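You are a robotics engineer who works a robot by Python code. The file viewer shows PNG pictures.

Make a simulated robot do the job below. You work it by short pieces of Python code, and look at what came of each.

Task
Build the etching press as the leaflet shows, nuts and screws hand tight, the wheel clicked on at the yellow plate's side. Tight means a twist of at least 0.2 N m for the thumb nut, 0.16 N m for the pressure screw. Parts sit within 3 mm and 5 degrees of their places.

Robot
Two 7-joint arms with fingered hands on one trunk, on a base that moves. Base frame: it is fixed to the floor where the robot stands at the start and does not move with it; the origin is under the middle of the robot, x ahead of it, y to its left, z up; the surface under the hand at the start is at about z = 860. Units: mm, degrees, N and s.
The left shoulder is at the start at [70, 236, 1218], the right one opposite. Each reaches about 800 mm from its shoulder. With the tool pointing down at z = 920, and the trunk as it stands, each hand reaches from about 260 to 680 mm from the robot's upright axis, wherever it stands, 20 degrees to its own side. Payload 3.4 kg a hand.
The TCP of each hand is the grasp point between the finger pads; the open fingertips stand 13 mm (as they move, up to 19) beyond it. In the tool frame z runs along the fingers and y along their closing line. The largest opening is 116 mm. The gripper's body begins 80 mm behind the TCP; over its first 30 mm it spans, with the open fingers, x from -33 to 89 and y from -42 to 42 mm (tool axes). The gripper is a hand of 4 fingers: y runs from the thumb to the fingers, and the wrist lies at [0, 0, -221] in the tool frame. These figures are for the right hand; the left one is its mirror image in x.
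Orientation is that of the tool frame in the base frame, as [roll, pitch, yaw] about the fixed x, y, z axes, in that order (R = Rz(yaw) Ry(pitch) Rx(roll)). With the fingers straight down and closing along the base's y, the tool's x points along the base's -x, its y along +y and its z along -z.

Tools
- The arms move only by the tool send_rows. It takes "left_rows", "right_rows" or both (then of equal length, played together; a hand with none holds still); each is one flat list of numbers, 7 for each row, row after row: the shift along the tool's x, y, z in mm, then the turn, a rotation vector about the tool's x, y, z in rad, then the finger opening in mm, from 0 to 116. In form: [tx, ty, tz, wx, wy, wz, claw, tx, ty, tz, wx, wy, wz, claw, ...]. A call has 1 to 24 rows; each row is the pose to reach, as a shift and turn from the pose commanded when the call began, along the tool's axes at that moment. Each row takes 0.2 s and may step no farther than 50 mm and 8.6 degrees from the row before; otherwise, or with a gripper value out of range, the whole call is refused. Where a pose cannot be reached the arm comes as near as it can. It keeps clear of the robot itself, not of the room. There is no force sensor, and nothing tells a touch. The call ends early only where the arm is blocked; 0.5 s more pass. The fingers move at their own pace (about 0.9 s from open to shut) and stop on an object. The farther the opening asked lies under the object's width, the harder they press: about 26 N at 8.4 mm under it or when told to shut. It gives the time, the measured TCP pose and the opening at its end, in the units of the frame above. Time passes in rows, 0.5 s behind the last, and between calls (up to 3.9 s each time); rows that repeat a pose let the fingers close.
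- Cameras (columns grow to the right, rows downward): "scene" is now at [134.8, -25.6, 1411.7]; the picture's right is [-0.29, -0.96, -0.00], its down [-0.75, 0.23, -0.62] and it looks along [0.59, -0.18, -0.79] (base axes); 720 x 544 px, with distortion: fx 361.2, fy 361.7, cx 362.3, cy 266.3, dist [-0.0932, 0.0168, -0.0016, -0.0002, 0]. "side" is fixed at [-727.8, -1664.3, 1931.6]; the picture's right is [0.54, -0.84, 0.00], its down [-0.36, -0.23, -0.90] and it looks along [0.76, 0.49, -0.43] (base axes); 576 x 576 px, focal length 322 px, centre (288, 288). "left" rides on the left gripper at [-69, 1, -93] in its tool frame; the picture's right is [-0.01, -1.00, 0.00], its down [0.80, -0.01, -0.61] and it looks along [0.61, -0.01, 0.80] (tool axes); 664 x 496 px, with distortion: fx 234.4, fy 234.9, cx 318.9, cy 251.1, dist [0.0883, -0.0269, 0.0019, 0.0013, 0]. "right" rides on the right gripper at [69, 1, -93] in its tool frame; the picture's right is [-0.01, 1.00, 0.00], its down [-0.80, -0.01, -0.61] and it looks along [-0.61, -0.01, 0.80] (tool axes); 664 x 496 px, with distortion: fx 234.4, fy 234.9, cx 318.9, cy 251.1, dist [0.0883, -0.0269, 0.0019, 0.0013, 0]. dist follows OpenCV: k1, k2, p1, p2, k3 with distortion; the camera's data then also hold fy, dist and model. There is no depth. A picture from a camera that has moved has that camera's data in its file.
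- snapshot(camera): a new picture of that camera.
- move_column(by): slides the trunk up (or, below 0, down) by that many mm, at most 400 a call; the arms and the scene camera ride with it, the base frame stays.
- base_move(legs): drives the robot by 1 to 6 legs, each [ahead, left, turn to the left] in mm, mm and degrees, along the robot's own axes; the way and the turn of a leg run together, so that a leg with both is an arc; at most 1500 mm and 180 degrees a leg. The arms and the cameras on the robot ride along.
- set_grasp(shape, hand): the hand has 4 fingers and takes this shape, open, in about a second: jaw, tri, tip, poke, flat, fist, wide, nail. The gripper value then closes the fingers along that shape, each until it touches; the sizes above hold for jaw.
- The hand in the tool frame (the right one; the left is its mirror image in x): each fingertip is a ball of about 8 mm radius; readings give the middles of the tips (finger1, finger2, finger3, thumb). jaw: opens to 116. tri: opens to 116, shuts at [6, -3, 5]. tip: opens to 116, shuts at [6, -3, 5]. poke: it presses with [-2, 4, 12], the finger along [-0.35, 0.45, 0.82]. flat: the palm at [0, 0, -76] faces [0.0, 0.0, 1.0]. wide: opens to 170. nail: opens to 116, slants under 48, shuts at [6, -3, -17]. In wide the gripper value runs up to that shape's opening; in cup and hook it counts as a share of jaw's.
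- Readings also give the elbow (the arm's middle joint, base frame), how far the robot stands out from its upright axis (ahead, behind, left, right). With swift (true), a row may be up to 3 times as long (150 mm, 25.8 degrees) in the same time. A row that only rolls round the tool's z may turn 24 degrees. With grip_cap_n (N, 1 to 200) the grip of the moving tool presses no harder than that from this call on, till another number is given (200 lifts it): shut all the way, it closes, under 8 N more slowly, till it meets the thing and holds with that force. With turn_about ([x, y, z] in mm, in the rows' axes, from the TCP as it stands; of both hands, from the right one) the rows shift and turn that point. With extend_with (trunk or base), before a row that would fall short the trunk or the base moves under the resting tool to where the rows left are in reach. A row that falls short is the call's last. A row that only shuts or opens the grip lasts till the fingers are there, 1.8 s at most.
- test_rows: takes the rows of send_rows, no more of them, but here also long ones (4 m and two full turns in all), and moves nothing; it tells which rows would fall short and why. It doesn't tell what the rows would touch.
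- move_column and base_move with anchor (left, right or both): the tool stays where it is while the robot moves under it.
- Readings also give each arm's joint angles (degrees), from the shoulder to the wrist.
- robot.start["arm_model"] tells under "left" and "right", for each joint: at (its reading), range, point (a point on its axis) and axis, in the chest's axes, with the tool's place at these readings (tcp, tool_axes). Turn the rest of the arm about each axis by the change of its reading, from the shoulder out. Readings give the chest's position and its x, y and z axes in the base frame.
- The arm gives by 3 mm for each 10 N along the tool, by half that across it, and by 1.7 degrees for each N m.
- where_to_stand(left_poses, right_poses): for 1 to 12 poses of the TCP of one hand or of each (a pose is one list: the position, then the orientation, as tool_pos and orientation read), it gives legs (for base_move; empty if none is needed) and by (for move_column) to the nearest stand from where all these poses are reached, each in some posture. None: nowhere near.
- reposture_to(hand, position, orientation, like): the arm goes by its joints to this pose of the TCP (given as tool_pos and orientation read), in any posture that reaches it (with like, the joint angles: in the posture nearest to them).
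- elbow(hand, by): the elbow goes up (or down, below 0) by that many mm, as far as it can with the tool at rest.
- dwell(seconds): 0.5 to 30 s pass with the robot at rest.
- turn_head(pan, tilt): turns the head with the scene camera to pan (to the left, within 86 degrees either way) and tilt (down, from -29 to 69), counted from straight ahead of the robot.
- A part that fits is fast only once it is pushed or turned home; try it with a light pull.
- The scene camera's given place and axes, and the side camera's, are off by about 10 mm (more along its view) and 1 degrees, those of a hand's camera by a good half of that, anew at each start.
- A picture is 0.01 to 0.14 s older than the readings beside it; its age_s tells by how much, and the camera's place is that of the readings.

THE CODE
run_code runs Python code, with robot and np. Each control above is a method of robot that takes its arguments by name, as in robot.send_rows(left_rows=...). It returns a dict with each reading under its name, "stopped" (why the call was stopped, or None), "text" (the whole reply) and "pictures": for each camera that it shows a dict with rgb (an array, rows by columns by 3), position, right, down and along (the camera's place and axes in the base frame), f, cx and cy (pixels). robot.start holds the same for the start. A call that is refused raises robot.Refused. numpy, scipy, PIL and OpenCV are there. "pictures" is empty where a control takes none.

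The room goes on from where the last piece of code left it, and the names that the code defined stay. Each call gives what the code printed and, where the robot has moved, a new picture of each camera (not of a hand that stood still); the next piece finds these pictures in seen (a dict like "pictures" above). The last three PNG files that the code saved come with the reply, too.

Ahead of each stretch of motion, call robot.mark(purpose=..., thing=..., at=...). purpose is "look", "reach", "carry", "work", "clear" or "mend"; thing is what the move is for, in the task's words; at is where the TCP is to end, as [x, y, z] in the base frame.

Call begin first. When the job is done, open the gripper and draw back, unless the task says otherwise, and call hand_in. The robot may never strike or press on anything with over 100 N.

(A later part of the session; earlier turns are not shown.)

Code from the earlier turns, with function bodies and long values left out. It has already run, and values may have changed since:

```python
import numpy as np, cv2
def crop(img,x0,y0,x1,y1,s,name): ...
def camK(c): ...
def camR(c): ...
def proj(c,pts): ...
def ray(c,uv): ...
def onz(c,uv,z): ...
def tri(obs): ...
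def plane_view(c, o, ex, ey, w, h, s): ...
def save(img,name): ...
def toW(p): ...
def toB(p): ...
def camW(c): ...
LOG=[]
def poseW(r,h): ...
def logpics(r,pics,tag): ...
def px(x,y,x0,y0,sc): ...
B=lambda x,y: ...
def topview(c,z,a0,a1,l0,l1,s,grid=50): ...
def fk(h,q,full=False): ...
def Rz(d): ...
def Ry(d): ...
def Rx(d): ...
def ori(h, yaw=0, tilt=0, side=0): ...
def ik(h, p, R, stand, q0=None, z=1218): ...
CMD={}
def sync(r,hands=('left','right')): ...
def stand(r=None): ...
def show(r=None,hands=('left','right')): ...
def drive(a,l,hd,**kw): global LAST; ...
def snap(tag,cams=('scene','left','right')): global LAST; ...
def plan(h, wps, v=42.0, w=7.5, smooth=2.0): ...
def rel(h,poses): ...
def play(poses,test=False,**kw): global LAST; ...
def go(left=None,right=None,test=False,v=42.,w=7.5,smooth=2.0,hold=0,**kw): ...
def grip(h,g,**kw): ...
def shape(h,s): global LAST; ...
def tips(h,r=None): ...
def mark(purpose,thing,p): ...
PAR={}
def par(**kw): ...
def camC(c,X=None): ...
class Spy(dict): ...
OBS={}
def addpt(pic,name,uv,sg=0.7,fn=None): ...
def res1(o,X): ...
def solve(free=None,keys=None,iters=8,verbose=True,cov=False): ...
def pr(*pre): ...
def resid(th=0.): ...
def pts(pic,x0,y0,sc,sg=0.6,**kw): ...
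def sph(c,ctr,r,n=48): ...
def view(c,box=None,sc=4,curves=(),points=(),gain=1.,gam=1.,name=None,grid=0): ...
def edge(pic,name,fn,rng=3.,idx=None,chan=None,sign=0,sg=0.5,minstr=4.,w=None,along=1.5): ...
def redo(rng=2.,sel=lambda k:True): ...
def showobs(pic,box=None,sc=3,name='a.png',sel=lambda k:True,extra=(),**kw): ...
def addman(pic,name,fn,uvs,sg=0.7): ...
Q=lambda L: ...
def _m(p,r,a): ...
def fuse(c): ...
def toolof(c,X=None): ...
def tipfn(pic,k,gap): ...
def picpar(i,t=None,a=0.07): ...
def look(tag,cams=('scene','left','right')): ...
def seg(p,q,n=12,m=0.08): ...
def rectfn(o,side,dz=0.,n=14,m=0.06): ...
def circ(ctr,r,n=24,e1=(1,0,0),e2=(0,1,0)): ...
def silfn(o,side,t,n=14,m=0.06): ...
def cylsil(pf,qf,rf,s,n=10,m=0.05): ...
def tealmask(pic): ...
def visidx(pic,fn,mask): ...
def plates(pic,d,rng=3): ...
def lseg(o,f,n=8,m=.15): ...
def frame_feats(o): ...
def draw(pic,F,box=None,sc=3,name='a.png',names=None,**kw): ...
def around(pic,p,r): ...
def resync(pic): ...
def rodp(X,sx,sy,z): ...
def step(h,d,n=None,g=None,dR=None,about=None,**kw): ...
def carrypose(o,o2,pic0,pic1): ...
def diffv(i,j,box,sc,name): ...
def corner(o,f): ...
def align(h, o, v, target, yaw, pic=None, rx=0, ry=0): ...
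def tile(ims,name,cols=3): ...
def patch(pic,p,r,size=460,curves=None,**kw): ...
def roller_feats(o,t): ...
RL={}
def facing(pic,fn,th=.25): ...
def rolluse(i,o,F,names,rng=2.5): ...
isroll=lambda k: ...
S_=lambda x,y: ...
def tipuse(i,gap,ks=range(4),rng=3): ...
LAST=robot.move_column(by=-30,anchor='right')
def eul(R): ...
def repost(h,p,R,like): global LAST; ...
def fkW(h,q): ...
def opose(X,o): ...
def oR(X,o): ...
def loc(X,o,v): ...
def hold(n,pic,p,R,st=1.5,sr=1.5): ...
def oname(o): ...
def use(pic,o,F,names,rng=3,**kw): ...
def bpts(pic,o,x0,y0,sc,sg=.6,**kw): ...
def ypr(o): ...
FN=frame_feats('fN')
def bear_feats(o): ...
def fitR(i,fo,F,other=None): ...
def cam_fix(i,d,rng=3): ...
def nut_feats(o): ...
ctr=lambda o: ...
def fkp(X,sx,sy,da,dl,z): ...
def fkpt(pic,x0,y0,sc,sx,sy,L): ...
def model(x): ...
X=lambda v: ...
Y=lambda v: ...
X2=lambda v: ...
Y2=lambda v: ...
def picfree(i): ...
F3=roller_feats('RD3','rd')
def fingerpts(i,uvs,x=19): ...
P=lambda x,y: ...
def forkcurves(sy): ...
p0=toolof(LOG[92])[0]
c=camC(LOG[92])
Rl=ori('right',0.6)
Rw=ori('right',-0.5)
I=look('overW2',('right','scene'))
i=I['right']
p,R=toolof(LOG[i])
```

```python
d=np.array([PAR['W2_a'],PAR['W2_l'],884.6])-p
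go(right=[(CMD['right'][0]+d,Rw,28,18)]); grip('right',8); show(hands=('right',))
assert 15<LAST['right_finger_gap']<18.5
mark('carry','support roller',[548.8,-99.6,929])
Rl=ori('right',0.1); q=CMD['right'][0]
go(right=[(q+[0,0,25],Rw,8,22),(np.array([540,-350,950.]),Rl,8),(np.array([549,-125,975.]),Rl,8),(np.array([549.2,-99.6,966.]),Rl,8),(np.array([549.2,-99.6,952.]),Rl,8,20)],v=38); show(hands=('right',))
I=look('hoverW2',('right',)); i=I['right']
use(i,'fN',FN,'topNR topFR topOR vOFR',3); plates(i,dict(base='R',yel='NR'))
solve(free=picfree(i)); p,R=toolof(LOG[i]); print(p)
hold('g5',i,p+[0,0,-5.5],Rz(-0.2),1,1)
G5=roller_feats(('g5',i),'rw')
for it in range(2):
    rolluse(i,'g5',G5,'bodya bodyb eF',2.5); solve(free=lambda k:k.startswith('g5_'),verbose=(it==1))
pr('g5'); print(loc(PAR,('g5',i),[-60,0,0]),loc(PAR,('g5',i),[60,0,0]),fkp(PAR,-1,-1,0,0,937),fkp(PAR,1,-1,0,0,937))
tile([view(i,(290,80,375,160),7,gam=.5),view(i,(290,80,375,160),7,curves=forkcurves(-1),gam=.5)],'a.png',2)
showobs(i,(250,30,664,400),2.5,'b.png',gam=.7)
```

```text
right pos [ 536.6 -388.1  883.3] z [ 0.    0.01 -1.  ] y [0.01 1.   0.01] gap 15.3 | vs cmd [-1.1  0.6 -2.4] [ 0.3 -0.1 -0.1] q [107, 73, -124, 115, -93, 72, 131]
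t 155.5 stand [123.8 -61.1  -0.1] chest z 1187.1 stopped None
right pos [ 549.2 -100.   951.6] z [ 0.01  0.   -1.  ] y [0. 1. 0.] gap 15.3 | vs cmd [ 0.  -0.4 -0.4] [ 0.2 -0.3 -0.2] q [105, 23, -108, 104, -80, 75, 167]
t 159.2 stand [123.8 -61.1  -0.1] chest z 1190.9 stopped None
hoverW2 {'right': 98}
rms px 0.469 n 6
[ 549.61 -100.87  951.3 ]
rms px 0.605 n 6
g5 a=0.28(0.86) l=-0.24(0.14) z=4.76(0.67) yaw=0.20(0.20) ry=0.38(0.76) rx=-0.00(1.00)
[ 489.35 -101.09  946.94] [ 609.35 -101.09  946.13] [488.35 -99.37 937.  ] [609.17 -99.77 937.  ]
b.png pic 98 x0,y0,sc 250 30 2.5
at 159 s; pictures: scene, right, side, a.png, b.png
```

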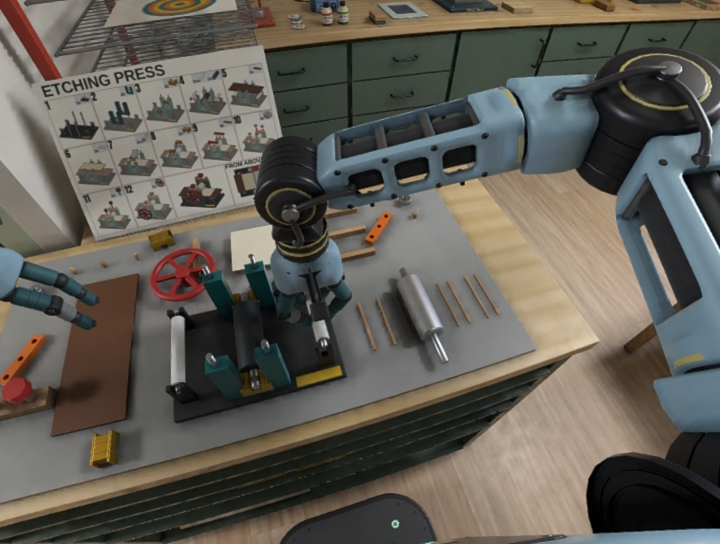

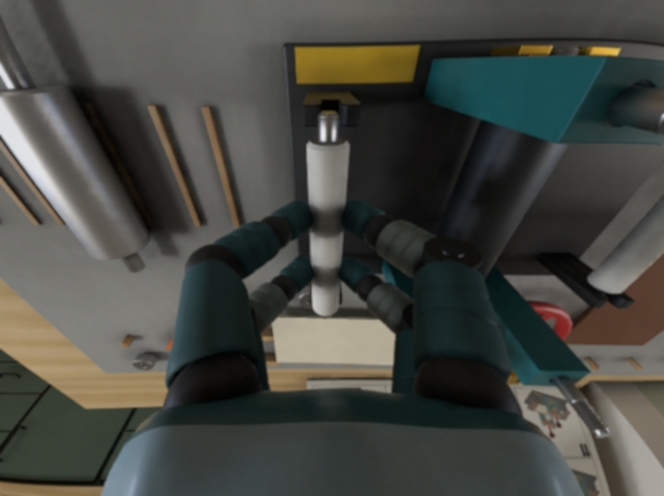

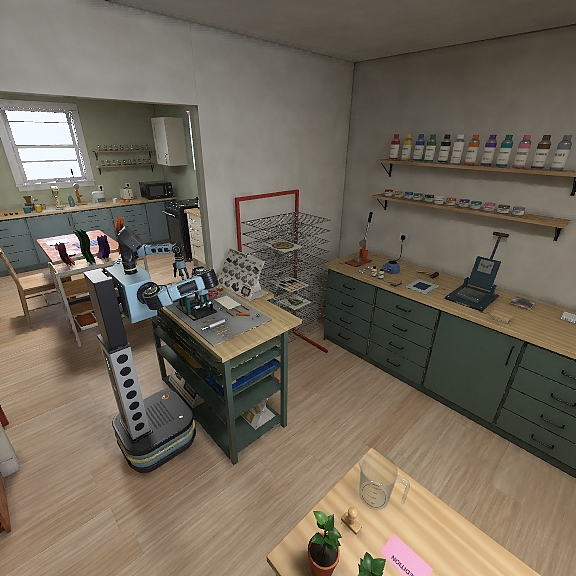

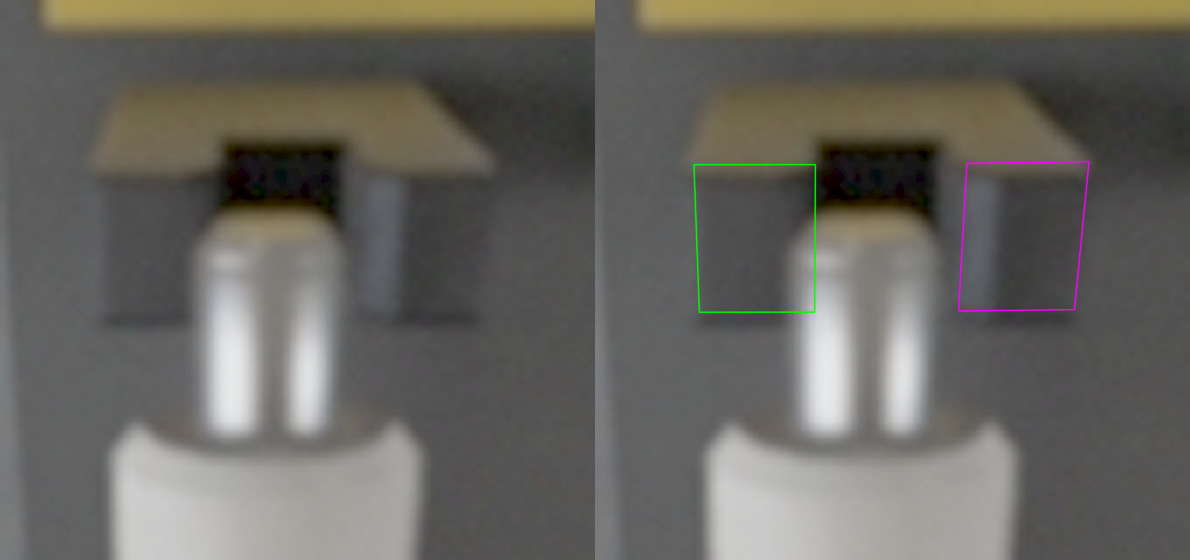

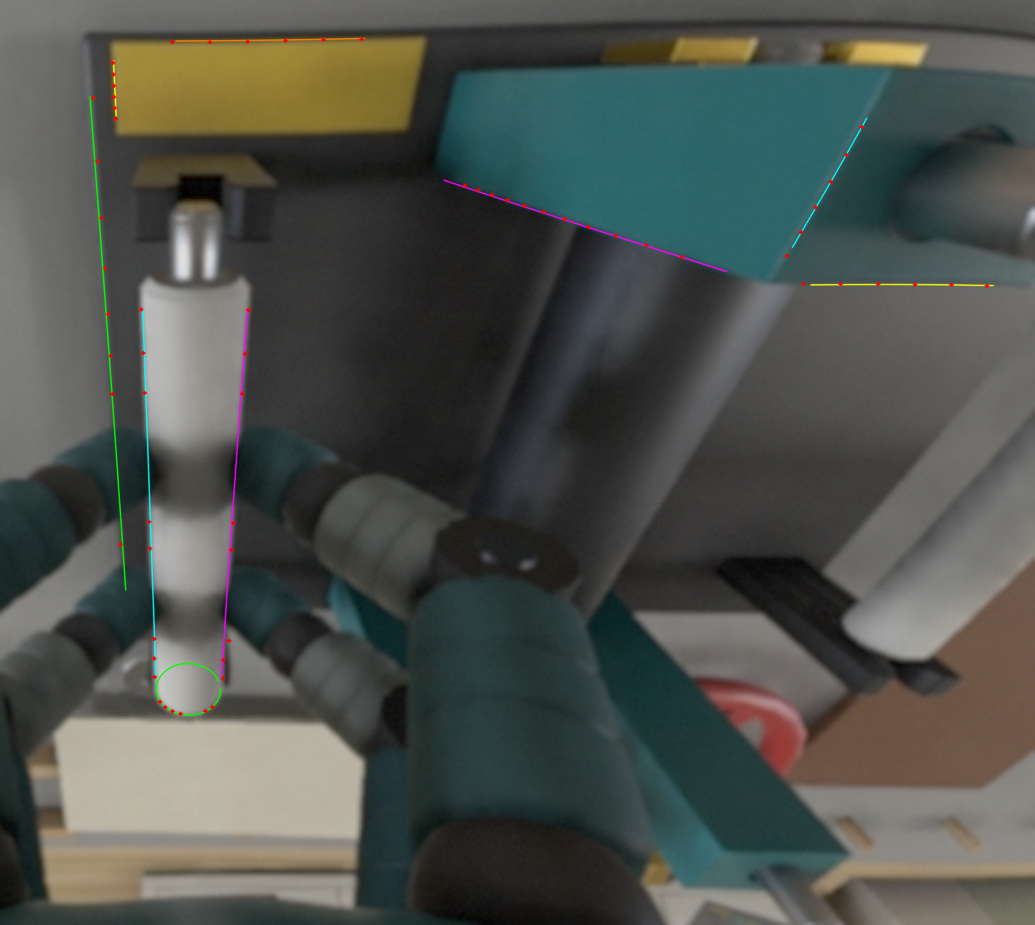

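```python
Rl=ori('right',-0.1)
p=CMD['right'][0]+[-0.2,1.4,0]
go(right=[(np.array([p[0],p[1],947.]),Rl,8,8),(np.array([p[0],p[1],928.6]),Rl,8,7)]); show(hands=('right',))
I=look('inW2',('right',)); i=I['right']
tile([view(98,(270,80,400,340),4,gam=.6),view(i,(270,80,400,340),4,gam=.6)],'a.png',2)
```

```text
right pos [549.7 -98.  929.3] z [ 0.01  0.   -1.  ] y [0. 1. 0.] gap 15.3 | vs cmd [0.7 0.2 0.7] [ 0.2 -0.3 -0.1] q [102, 22, -110, 103, -82, 72, 168]
t 160.7 stand [123.8 -61.1  -0.1] chest z 1190.9 stopped None
inW2 {'right': 99}
at 161 s; pictures: scene, right, side, a.png
```

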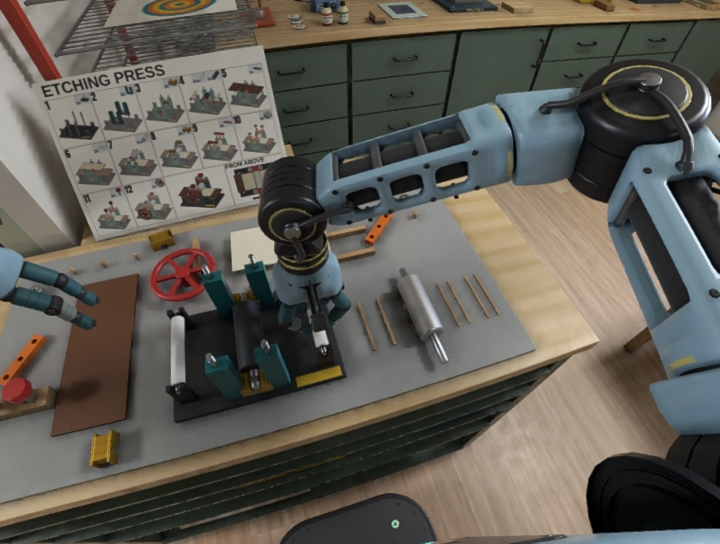

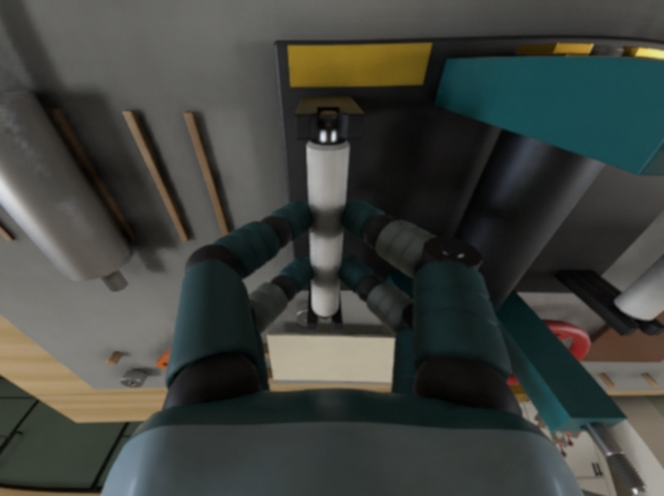

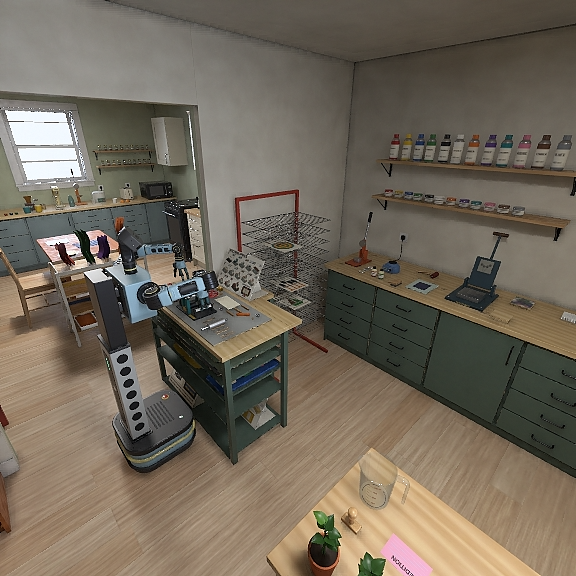

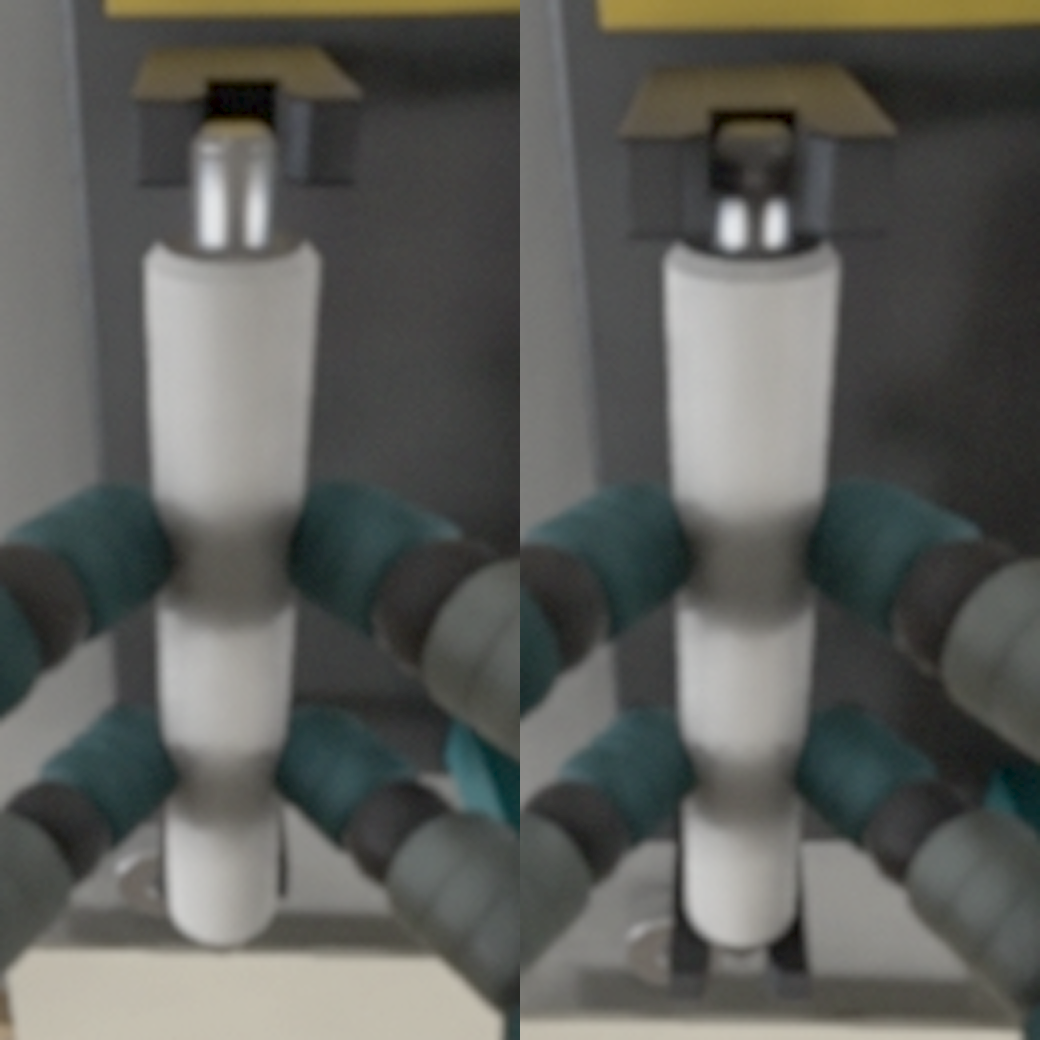

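```python
mark('clear','support roller',[549,-110,990])
grip('right',30)
p=CMD['right'][0].copy()
go(right=[(p+[0,0,30],Rl,30,25),(np.array([560,-150,1000.]),Rl,30)]); show()
I=look('doneW',('right','scene','left'))
for i in (76,78,81,82,89,91,98):
    r=LOG[i]['rd']; print(i,LOG[i]['tag'],toolof(LOG[i])[0].round(1),'gap',r['right_finger_gap'],'cmd',LOG[i]['cmd']['right'][0].round(1),LOG[i]['cmd']['right'][2]); print(np.round(tips('right',r),1).tolist())
```

```text
left pos [ 588.5  251.3 1009. ] z [-0.  0. -1.] y [ 0.  1. -0.] gap 114.4 | vs cmd [-2.4  0.6  0. ] [0. 0. 0.] q [103, 66, -98, 104, -84, 92, -52]
right pos [ 559.1 -151.   999.4] z [ 0.01  0.01 -1.  ] y [0.   1.   0.01] gap 30.7 | vs cmd [-0.9 -1.  -0.6] [ 0.3 -0.3  0. ] q [110, 33, -107, 107, -75, 80, 160]
t 163.1 stand [123.8 -61.1  -0.1] chest z 1189.3 stopped None
doneW {'right': 100, 'scene': 101, 'left': 102}
76 overRD [ 536.1 -193.9  932.7] gap 53.6 cmd [ 538.1 -193.2  932. ] 54.0
[[517.1, -158.6, 927.4], [554.3, -157.6, 927.2], [554.8, -228.3, 927.7], [516.6, -228.4, 928.3]]
78 gripRD [ 539.2 -193.3  892.5] gap 38.8 cmd [ 538.4 -193.2  892. ] 28
[[519.7, -169.5, 889.1], [556.8, -170.2, 889.7], [557.7, -218.7, 888.9], [519.9, -218.9, 890.0]]
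81 atRD [ 539.8 -194.6  884.8] gap 53.4 cmd [ 540.4 -194.8  885.5] 54.0
[[520.0, -159.1, 879.6], [556.8, -158.9, 879.8], [557.5, -228.9, 880.0], [519.5, -228.4, 879.8]]
82 liftRD [ 540.6 -195.8  909.5] gap 32.3 cmd [ 541.1 -195.8  910.5] 0.0
[[521.9, -172.5, 905.7], [560.1, -173.0, 905.4], [559.2, -218.9, 905.5], [521.0, -218.0, 907.1]]
89 overW1 [ 537.2 -334.6  914.2] gap 27.2 cmd [ 537.7 -333.7  915. ] 28.0
[[519.4, -312.3, 909.6], [556.1, -311.8, 910.5], [556.7, -355.4, 909.8], [518.3, -355.9, 908.2]]
91 liftW1 [ 538.2 -332.2  903.3] gap 16.5 cmd [ 537.9 -333.1  905.8] 8.0
[[519.6, -318.6, 899.3], [557.1, -319.2, 899.5], [557.2, -346.6, 899.3], [518.6, -346.4, 899.8]]
98 hoverW2 [ 549.6 -100.9  951.3] gap 15.3 cmd [549.2 -99.6 952. ] 8.0
[[530.2, -87.1, 947.1], [567.8, -87.3, 948.3], [568.3, -114.1, 947.3], [529.4, -113.9, 948.7]]
at 163 s; pictures: scene, right, side
```

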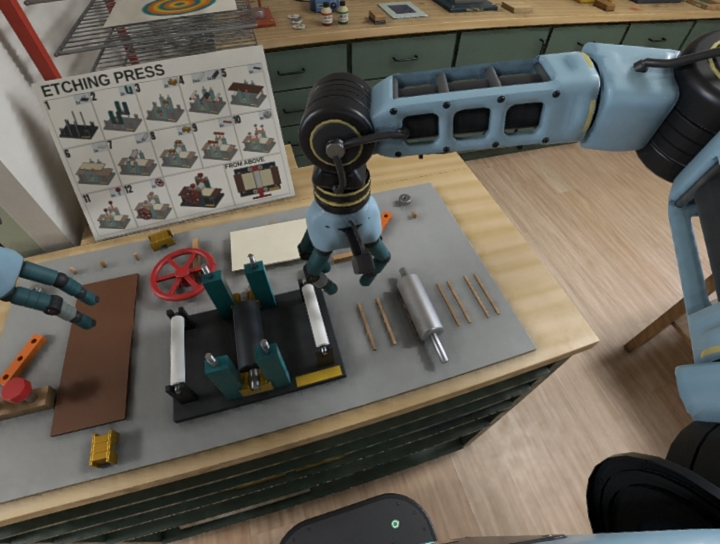

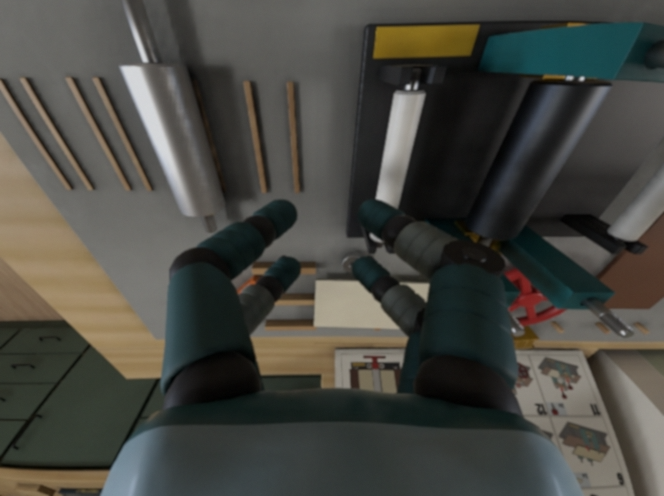

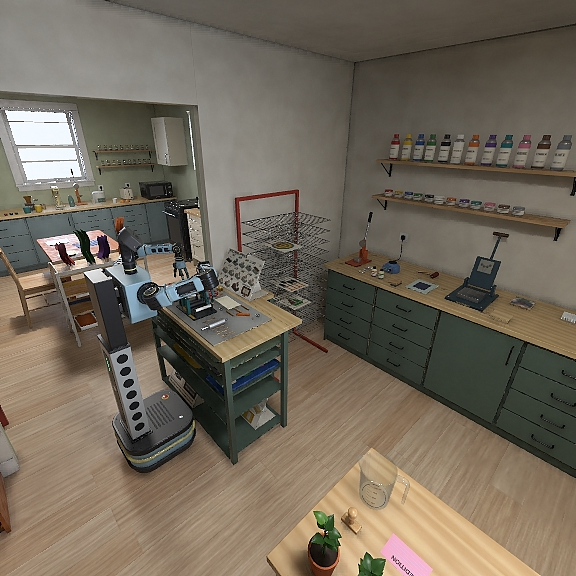

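```python
for k in [k for k in OBS if k[0]==88 and k[1].startswith('RD3')]: del OBS[k]
par(WL_a=(549.4,2),WL_l=(100.8,1),WL_z=(924,3),WL_yaw=(-.2,1),WR_a=(549,2),WR_l=(-99.6,1),WR_z=(924,3),WR_yaw=(-.2,1))
FWL=roller_feats('WL','rw'); FWR=roller_feats('WR','rw')
PAR['RD3_z']=911
tile([draw(100,{**F3,**{'r'+k:v for k,v in FWR.items()},**{'l'+k:v for k,v in FWL.items()}},(350,40,664,280),3,None,gam=.6)],'a.png',1)
draw(101,{**F3,**{'r'+k:v for k,v in FWR.items()},**{'l'+k:v for k,v in FWL.items()}},(150,250,360,430),5,'b.png',gam=.6)
draw(102,{**F3,**{'r'+k:v for k,v in FWR.items()},**{'l'+k:v for k,v in FWL.items()}},None,2,'c.png',gam=.7)
```

```text
b.png pic 101 x0,y0,sc 150 250 5
c.png pic 102 x0,y0,sc 0 0 2
at 163 s; pictures: a.png, b.png, c.png
```

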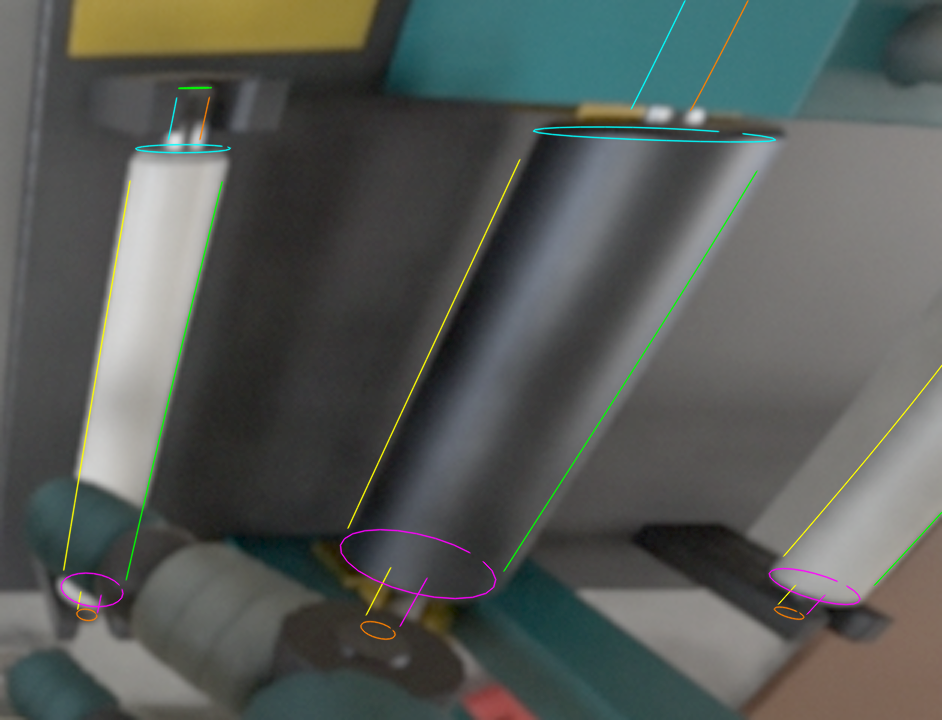

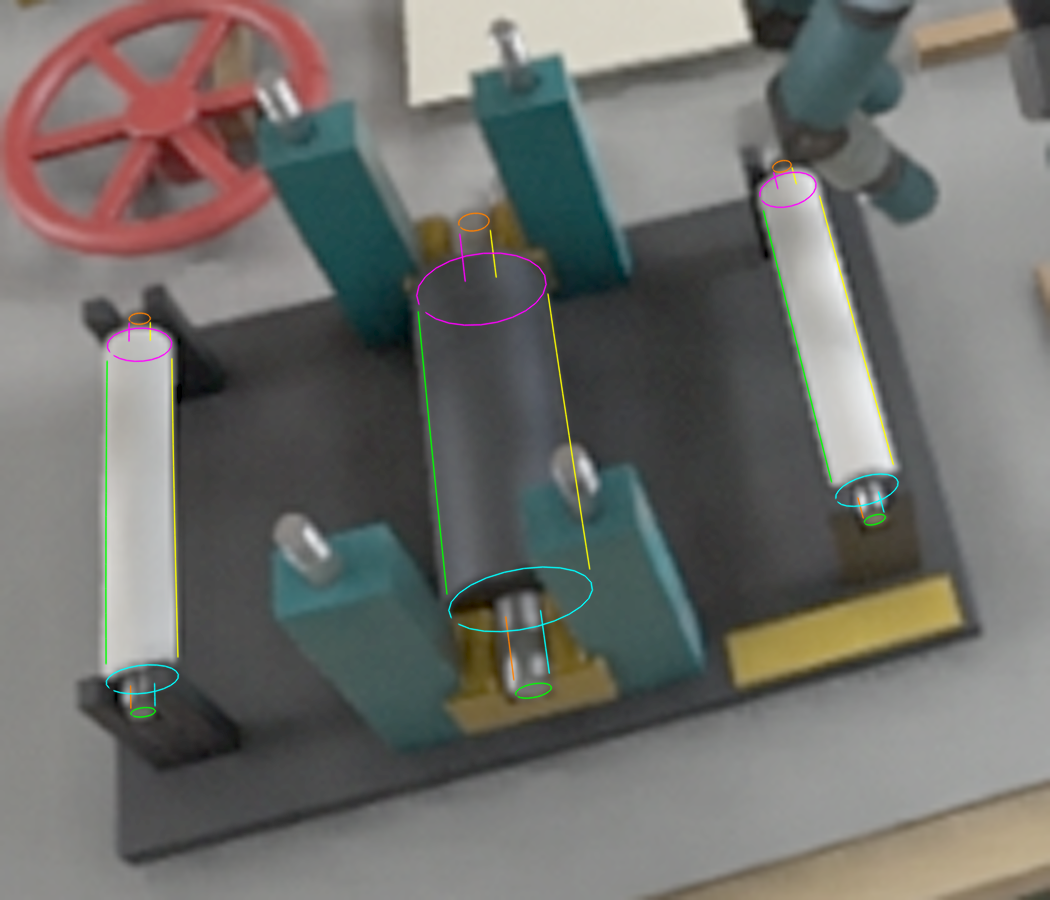

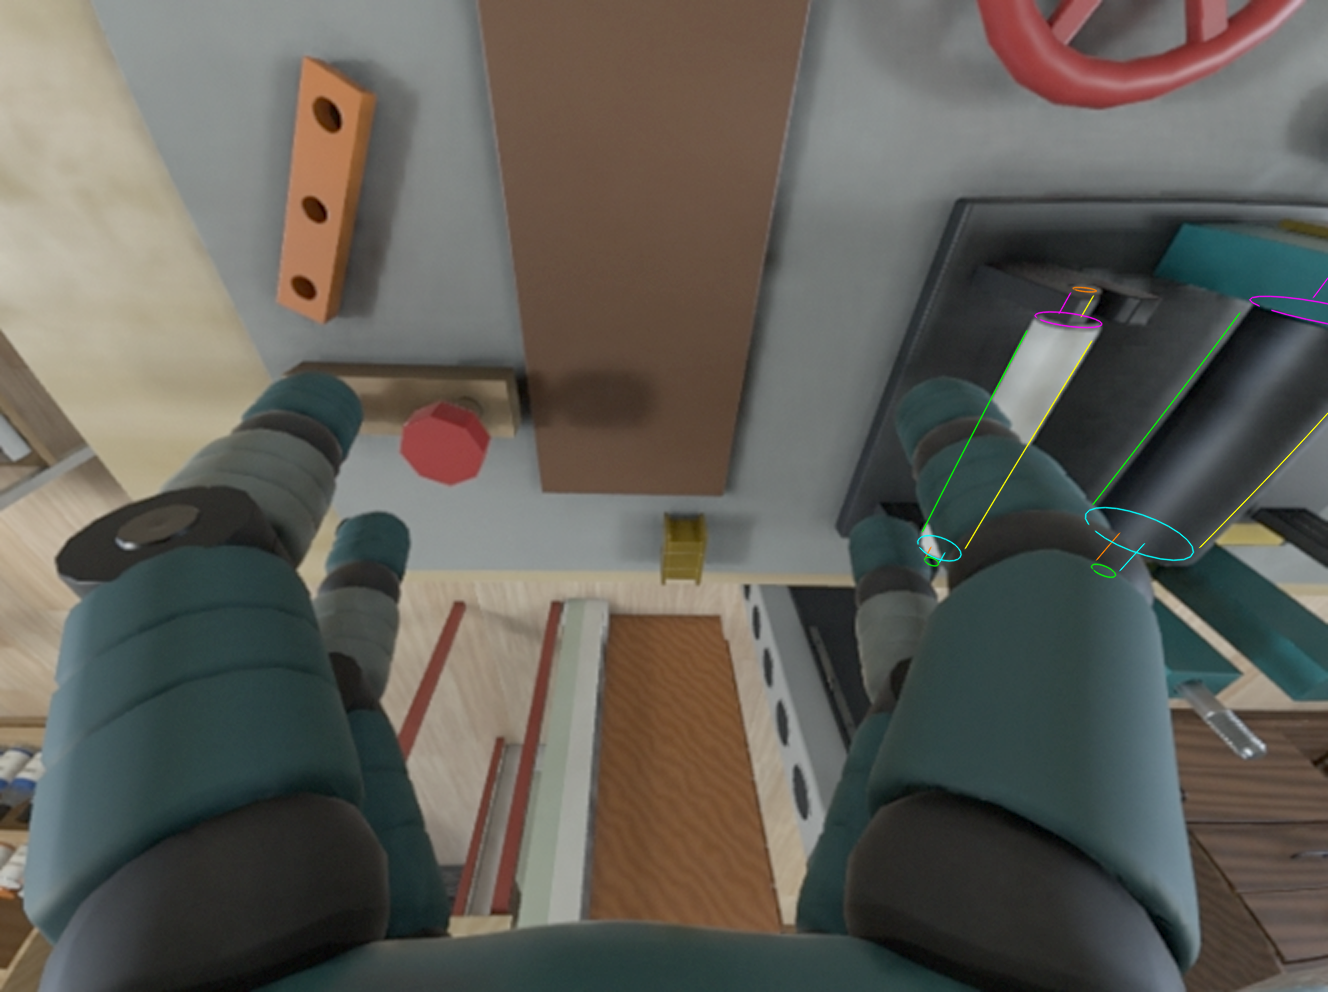

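```python
PAR['RD3_z']=913; PAR['RD3_l']=0.6
def silh(i,o,F,n,idx,rng=3): edge(i,o+'.'+n,F[n],rng,idx=idx,minstr=3,sg=.6)
use(100,'fN',FN,'topNR topFR topOR vOFR',3); plates(100,dict(base='RN',yel='NRL'))
plates(102,dict(bed='LRN',base='LF'))
for it in range(2):
    silh(100,'RD3',F3,'bodya',range(0,13)); silh(100,'RD3',F3,'bodyb',range(0,13))
    silh(102,'RD3',F3,'bodya',range(1,9)); silh(102,'RD3',F3,'bodyb',range(0,14))
    silh(100,'WR',FWR,'bodya',range(0,8)); silh(100,'WR',FWR,'bodyb',range(0,9))
    silh(100,'WL',FWL,'bodya',range(9,14)); silh(100,'WL',FWL,'bodyb',range(5,14))
    silh(102,'WL',FWL,'bodya',range(9,14)); silh(102,'WL',FWL,'bodyb',range(11,14))
    for n in ('bodya','bodyb'): silh(101,'WL',FWL,n,range(14),2); silh(101,'WR',FWR,n,range(14),2)
    solve(free=lambda k:k.startswith(('p100_','p101_','p102_','RD3_','WL_','WR_')))
pr('RD3');pr('WL');pr('WR');pr('bed');pr('mat')
showobs(100,(350,20,664,280),3,'a.png',gam=.6); showobs(102,(200,0,664,300),2.5,'b.png',gam=.7)
```

```text
rms px 0.672 n 30
rms px 0.714 n 30
RD3 a=549.25(3.00) l=0.75(0.26) z=912.63(0.28) yaw=-0.15(0.37)
WL a=549.42(2.00) l=101.16(0.36) z=924.07(0.27) yaw=-0.16(0.45)
WR a=549.00(2.00) l=-100.09(0.42) z=925.11(1.36) yaw=-0.05(0.40)
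bed FL_a=761.05(3.00) FL_l=299.28(3.02) FL_z=875.03(5.62) FR_a=759.62(3.07) FR_l=193.86(2.70) FR_z=872.90(5.38) NL_a=493.10(2.07) NL_l=302.96(2.33) NL_z=874.28(3.62) NR_a=491.32(2.17) NR_l=197.34(2.12) NR_z=875.00(3.54) a=625.47(0.24) l=249.51(0.22) z=873.63(0.45) yaw=-0.99(0.06) A=271.50(0.30) L=106.44(0.23) t=1.22(0.44)
mat FL_a=849.25(8.73) FL_l=419.44(74.35) FL_z=879.96(99.72) NL_a=422.58(2.45) NL_l=432.40(5.15) NL_z=864.40(8.31) NR_a=418.70(2.01) NR_l=-423.99(4.58) NR_z=870.07(7.30) FR_a=834.48(105.05) FR_l=-421.41(79.90) FR_z=880.23(99.13) a=634.01(0.19) l=0.36(0.22) z=869.09(0.39) yaw=-0.18(0.03) A=427.84(0.30) L=858.77(0.56) t=1.73(0.41)
a.png pic 100 x0,y0,sc 350 20 3
b.png pic 102 x0,y0,sc 200 0 2.5
at 163 s; pictures: a.png, b.png
```

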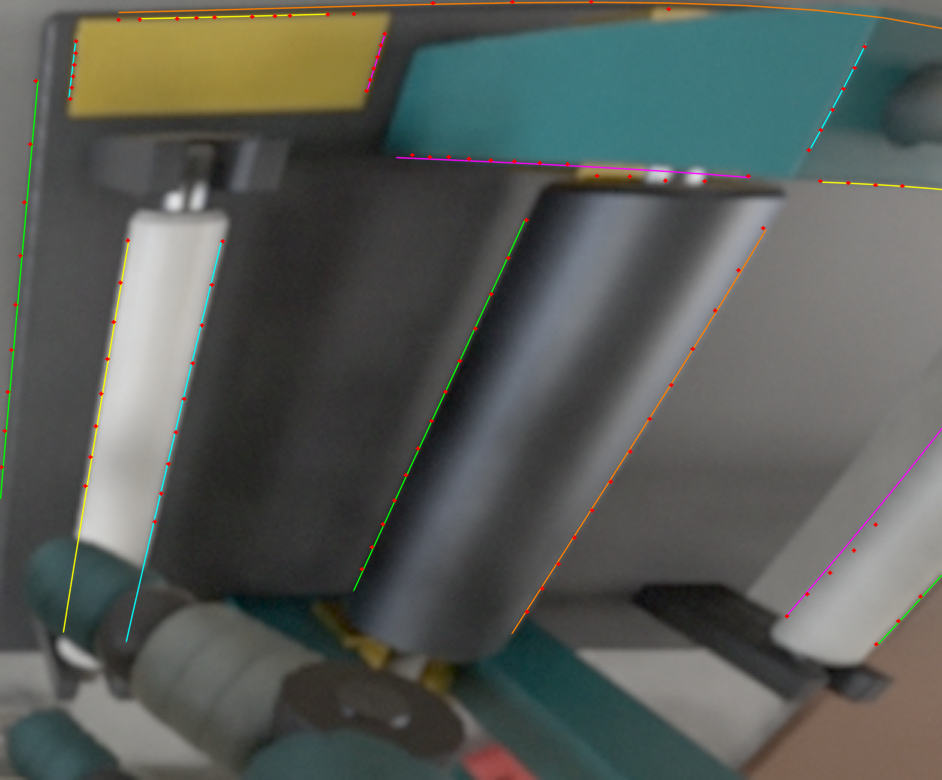

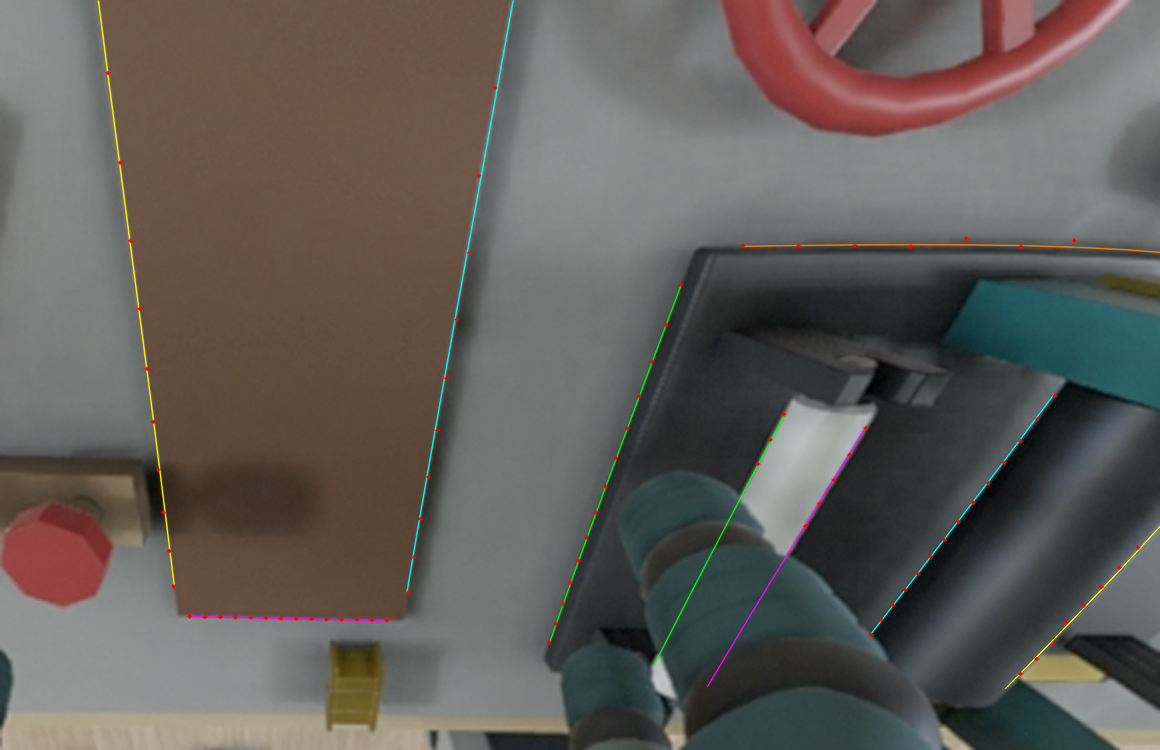

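```python
view(95,(430,80,664,260),4,gam=.6,name='a.png'); view(102,(350,60,430,260),5,gam=.6,name='b.png'); view(101,(40,260,150,450),6,gam=.7,name='c.png')
```

```text
a.png pic 95 x0,y0,sc 430 80 4
b.png pic 102 x0,y0,sc 350 60 5
c.png pic 101 x0,y0,sc 40 260 6
at 163 s; pictures: a.png, b.png, c.png
```

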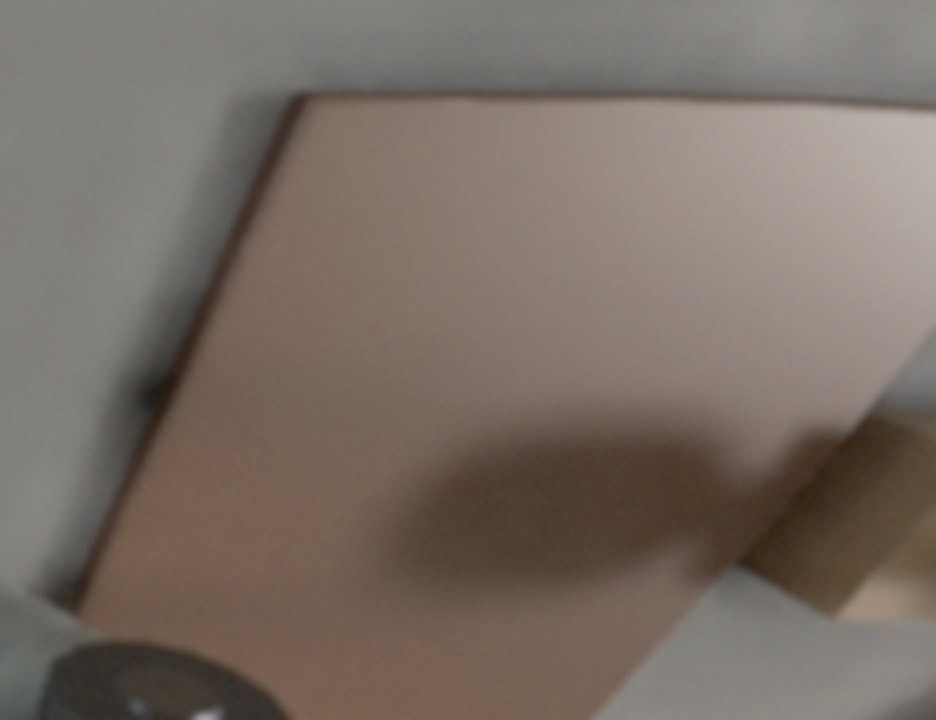

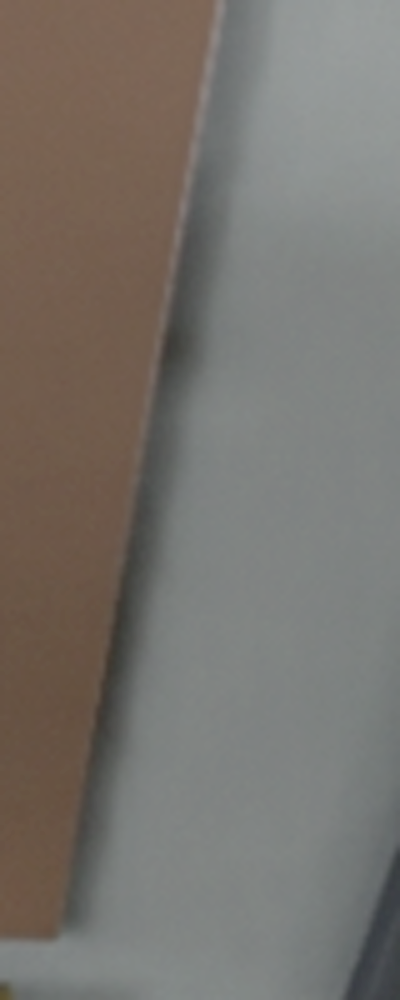

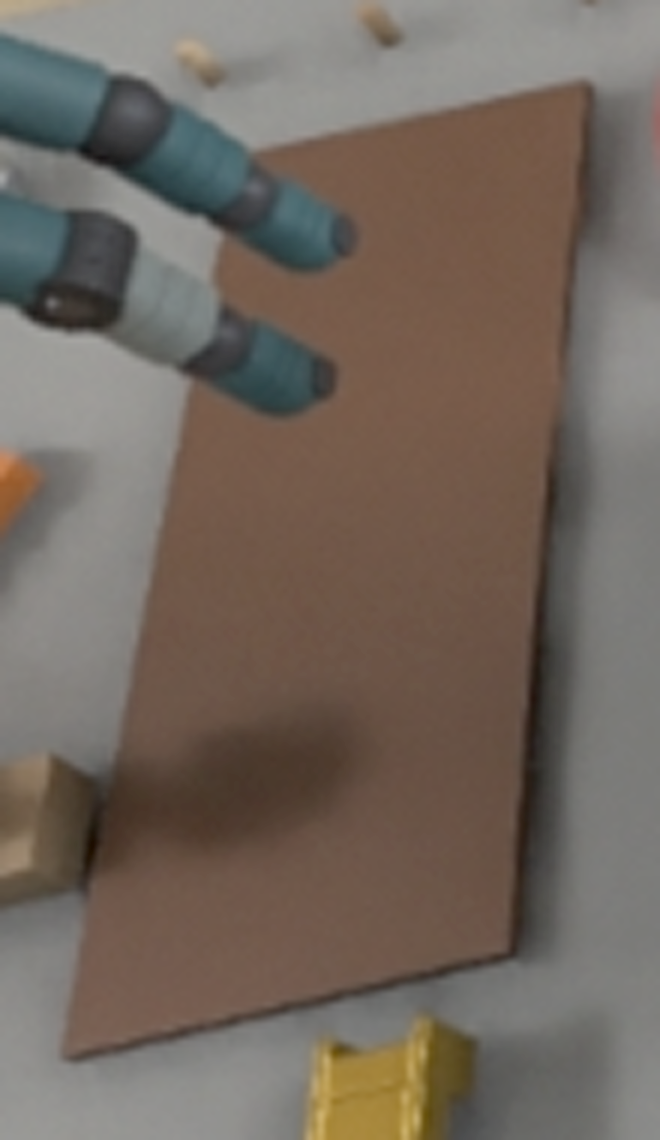

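```python
c95,c102,c101=camC(LOG[95]),camC(LOG[102]),camC(LOG[101])
print(tri([(c95,px(305,97,430,80,4)),(c102,px(58,940,350,60,5)),(c101,px(512,945,40,260,6))]))
for z in (870,875): print(z,onz(c95,px(155,400,430,80,4),z),onz(c95,px(70,595,430,80,4),z),onz(c102,px(175,345,350,60,5),z), onz(c95,px(289,97,430,80,4),z),onz(c95,px(305,97,430,80,4),z))
print([(i,LOG[i]['tag']) for i in range(len(LOG)) if LOG[i]['name']=='left'])
tile([view(94,(430,80,664,300),3,gam=.55),view(92,(420,80,654,300),3,gam=.55)],'a.png',2)
```

```text
(array([490.91, 197.11, 874.84]), [array([0.7, 0.7]), array([ 0.8, -0.5]), array([-0.4,  0.7])])
870 [[533.2  197.04 870.  ]] [[571.34 196.5  870.  ]] [[613.96 192.79 870.  ]] [[491.12 197.58 870.  ]] [[491.17 199.71 870.  ]]
875 [[531.26 193.87 875.  ]] [[568.19 193.35 875.  ]] [[614.86 194.05 875.  ]] [[490.52 194.4  875.  ]] [[490.56 196.46 875.  ]]
[(2, 'start'), (6, 'stand1'), (10, 'overframe'), (12, 'atframeA'), (13, 'gripA'), (15, 'hoverA'), (18, 'hoverA2'), (20, 'insA1'), (22, 'insA2'), (24, 'seatA'), (25, 'atframeB'), (28, 'hoverB'), (31, 'hoverB2'), (33, 'insB1'), (34, 'seatB'), (36, 'downB'), (38, 'downB2'), (41, 'framesdone'), (53, 'hoverB1'), (63, 'stand2'), (102, 'doneW')]
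at 163 s; pictures: a.png
```

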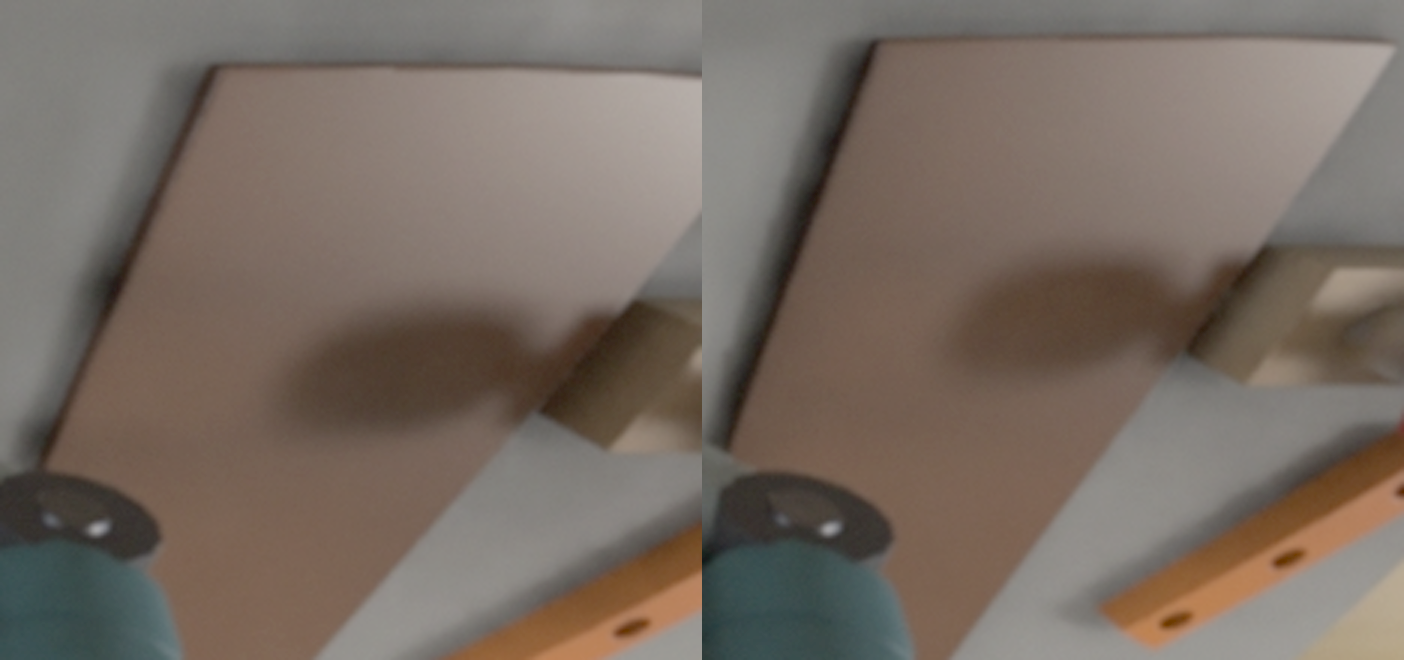

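```python
Rb=ori('left',179.0)
bc=np.array([PAR['bed_a'],PAR['bed_l'],0]); gp=bc+Rz(PAR['bed_yaw'])@np.array([20.,0,0])
Rf=ori('left',270)
go(left=[(gp+[0,0,960],Rb,116),(gp+[0,0,880],Rb,116),(gp+[0,0,965],Rb,116),(np.array([549,270,965.]),Rf,116),(np.array([549,101,965.]),Rf,116),(np.array([549,101,944.]),Rf,116)],test=True)
mark('reach','bed',gp+[0,0,881])
shape('left','jaw')
go(left=[(gp+[0,0,950],Rb,116),(gp+[0,0,897],Rb,116,28)]); show(hands=('left',)); print(tips('left').round(1))
I=look('overBed',('left',)); i=I['left']
plates(i,dict(bed='LRN',base='L')); solve(free=lambda k:k.startswith(('p%d_'%i,)) or k in('bed_a','bed_l','bed_yaw','bed_z','bed_L')); pr('bed_a','bed_l','bed_yaw','bed_z','bed_L'); print(toolof(LOG[i]))
showobs(i,None,2,'a.png',gam=.7)
```

```text
every row is in reach
left fingertips at the last pose, as now bent (base frame): [[496.0, 0.0, 940.0], [487.0, -37.0, 939.0], [615.0, -69.0, 940.0], [624.0, -32.0, 940.0]]
left pos [645.4 248.8 895.3] z [-0.    0.01 -1.  ] y [0.02 1.   0.01] gap 114.4 | vs cmd [-0.1 -0.3 -1.7] [0.3 0.1 0.1] q [89, 55, -101, 87, -90, 78, -59]
t 165.8 stand [123.8 -61.1  -0.1] chest z 1189.3 stopped None
[[665.6 315.1 891. ]
 [626.6 315.2 891.2]
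 [625.5 183.2 891.6]
 [663.1 182.5 890.8]]
overBed {'left': 103}
rms px 0.616 n 11
bed_a =625.51(0.07)
bed_l =249.47(0.07)
bed_yaw =-1.00(0.04)
bed_z =873.67(0.11)
bed_L =106.49(0.11)
(array([644.75, 249.26, 896.15]), array([[-1.  ,  0.02, -0.  ],
       [ 0.02,  1.  ,  0.01],
       [ 0.  ,  0.01, -1.  ]]))
a.png pic 103 x0,y0,sc 0 0 2
at 166 s; pictures: scene, left, side, a.png
```

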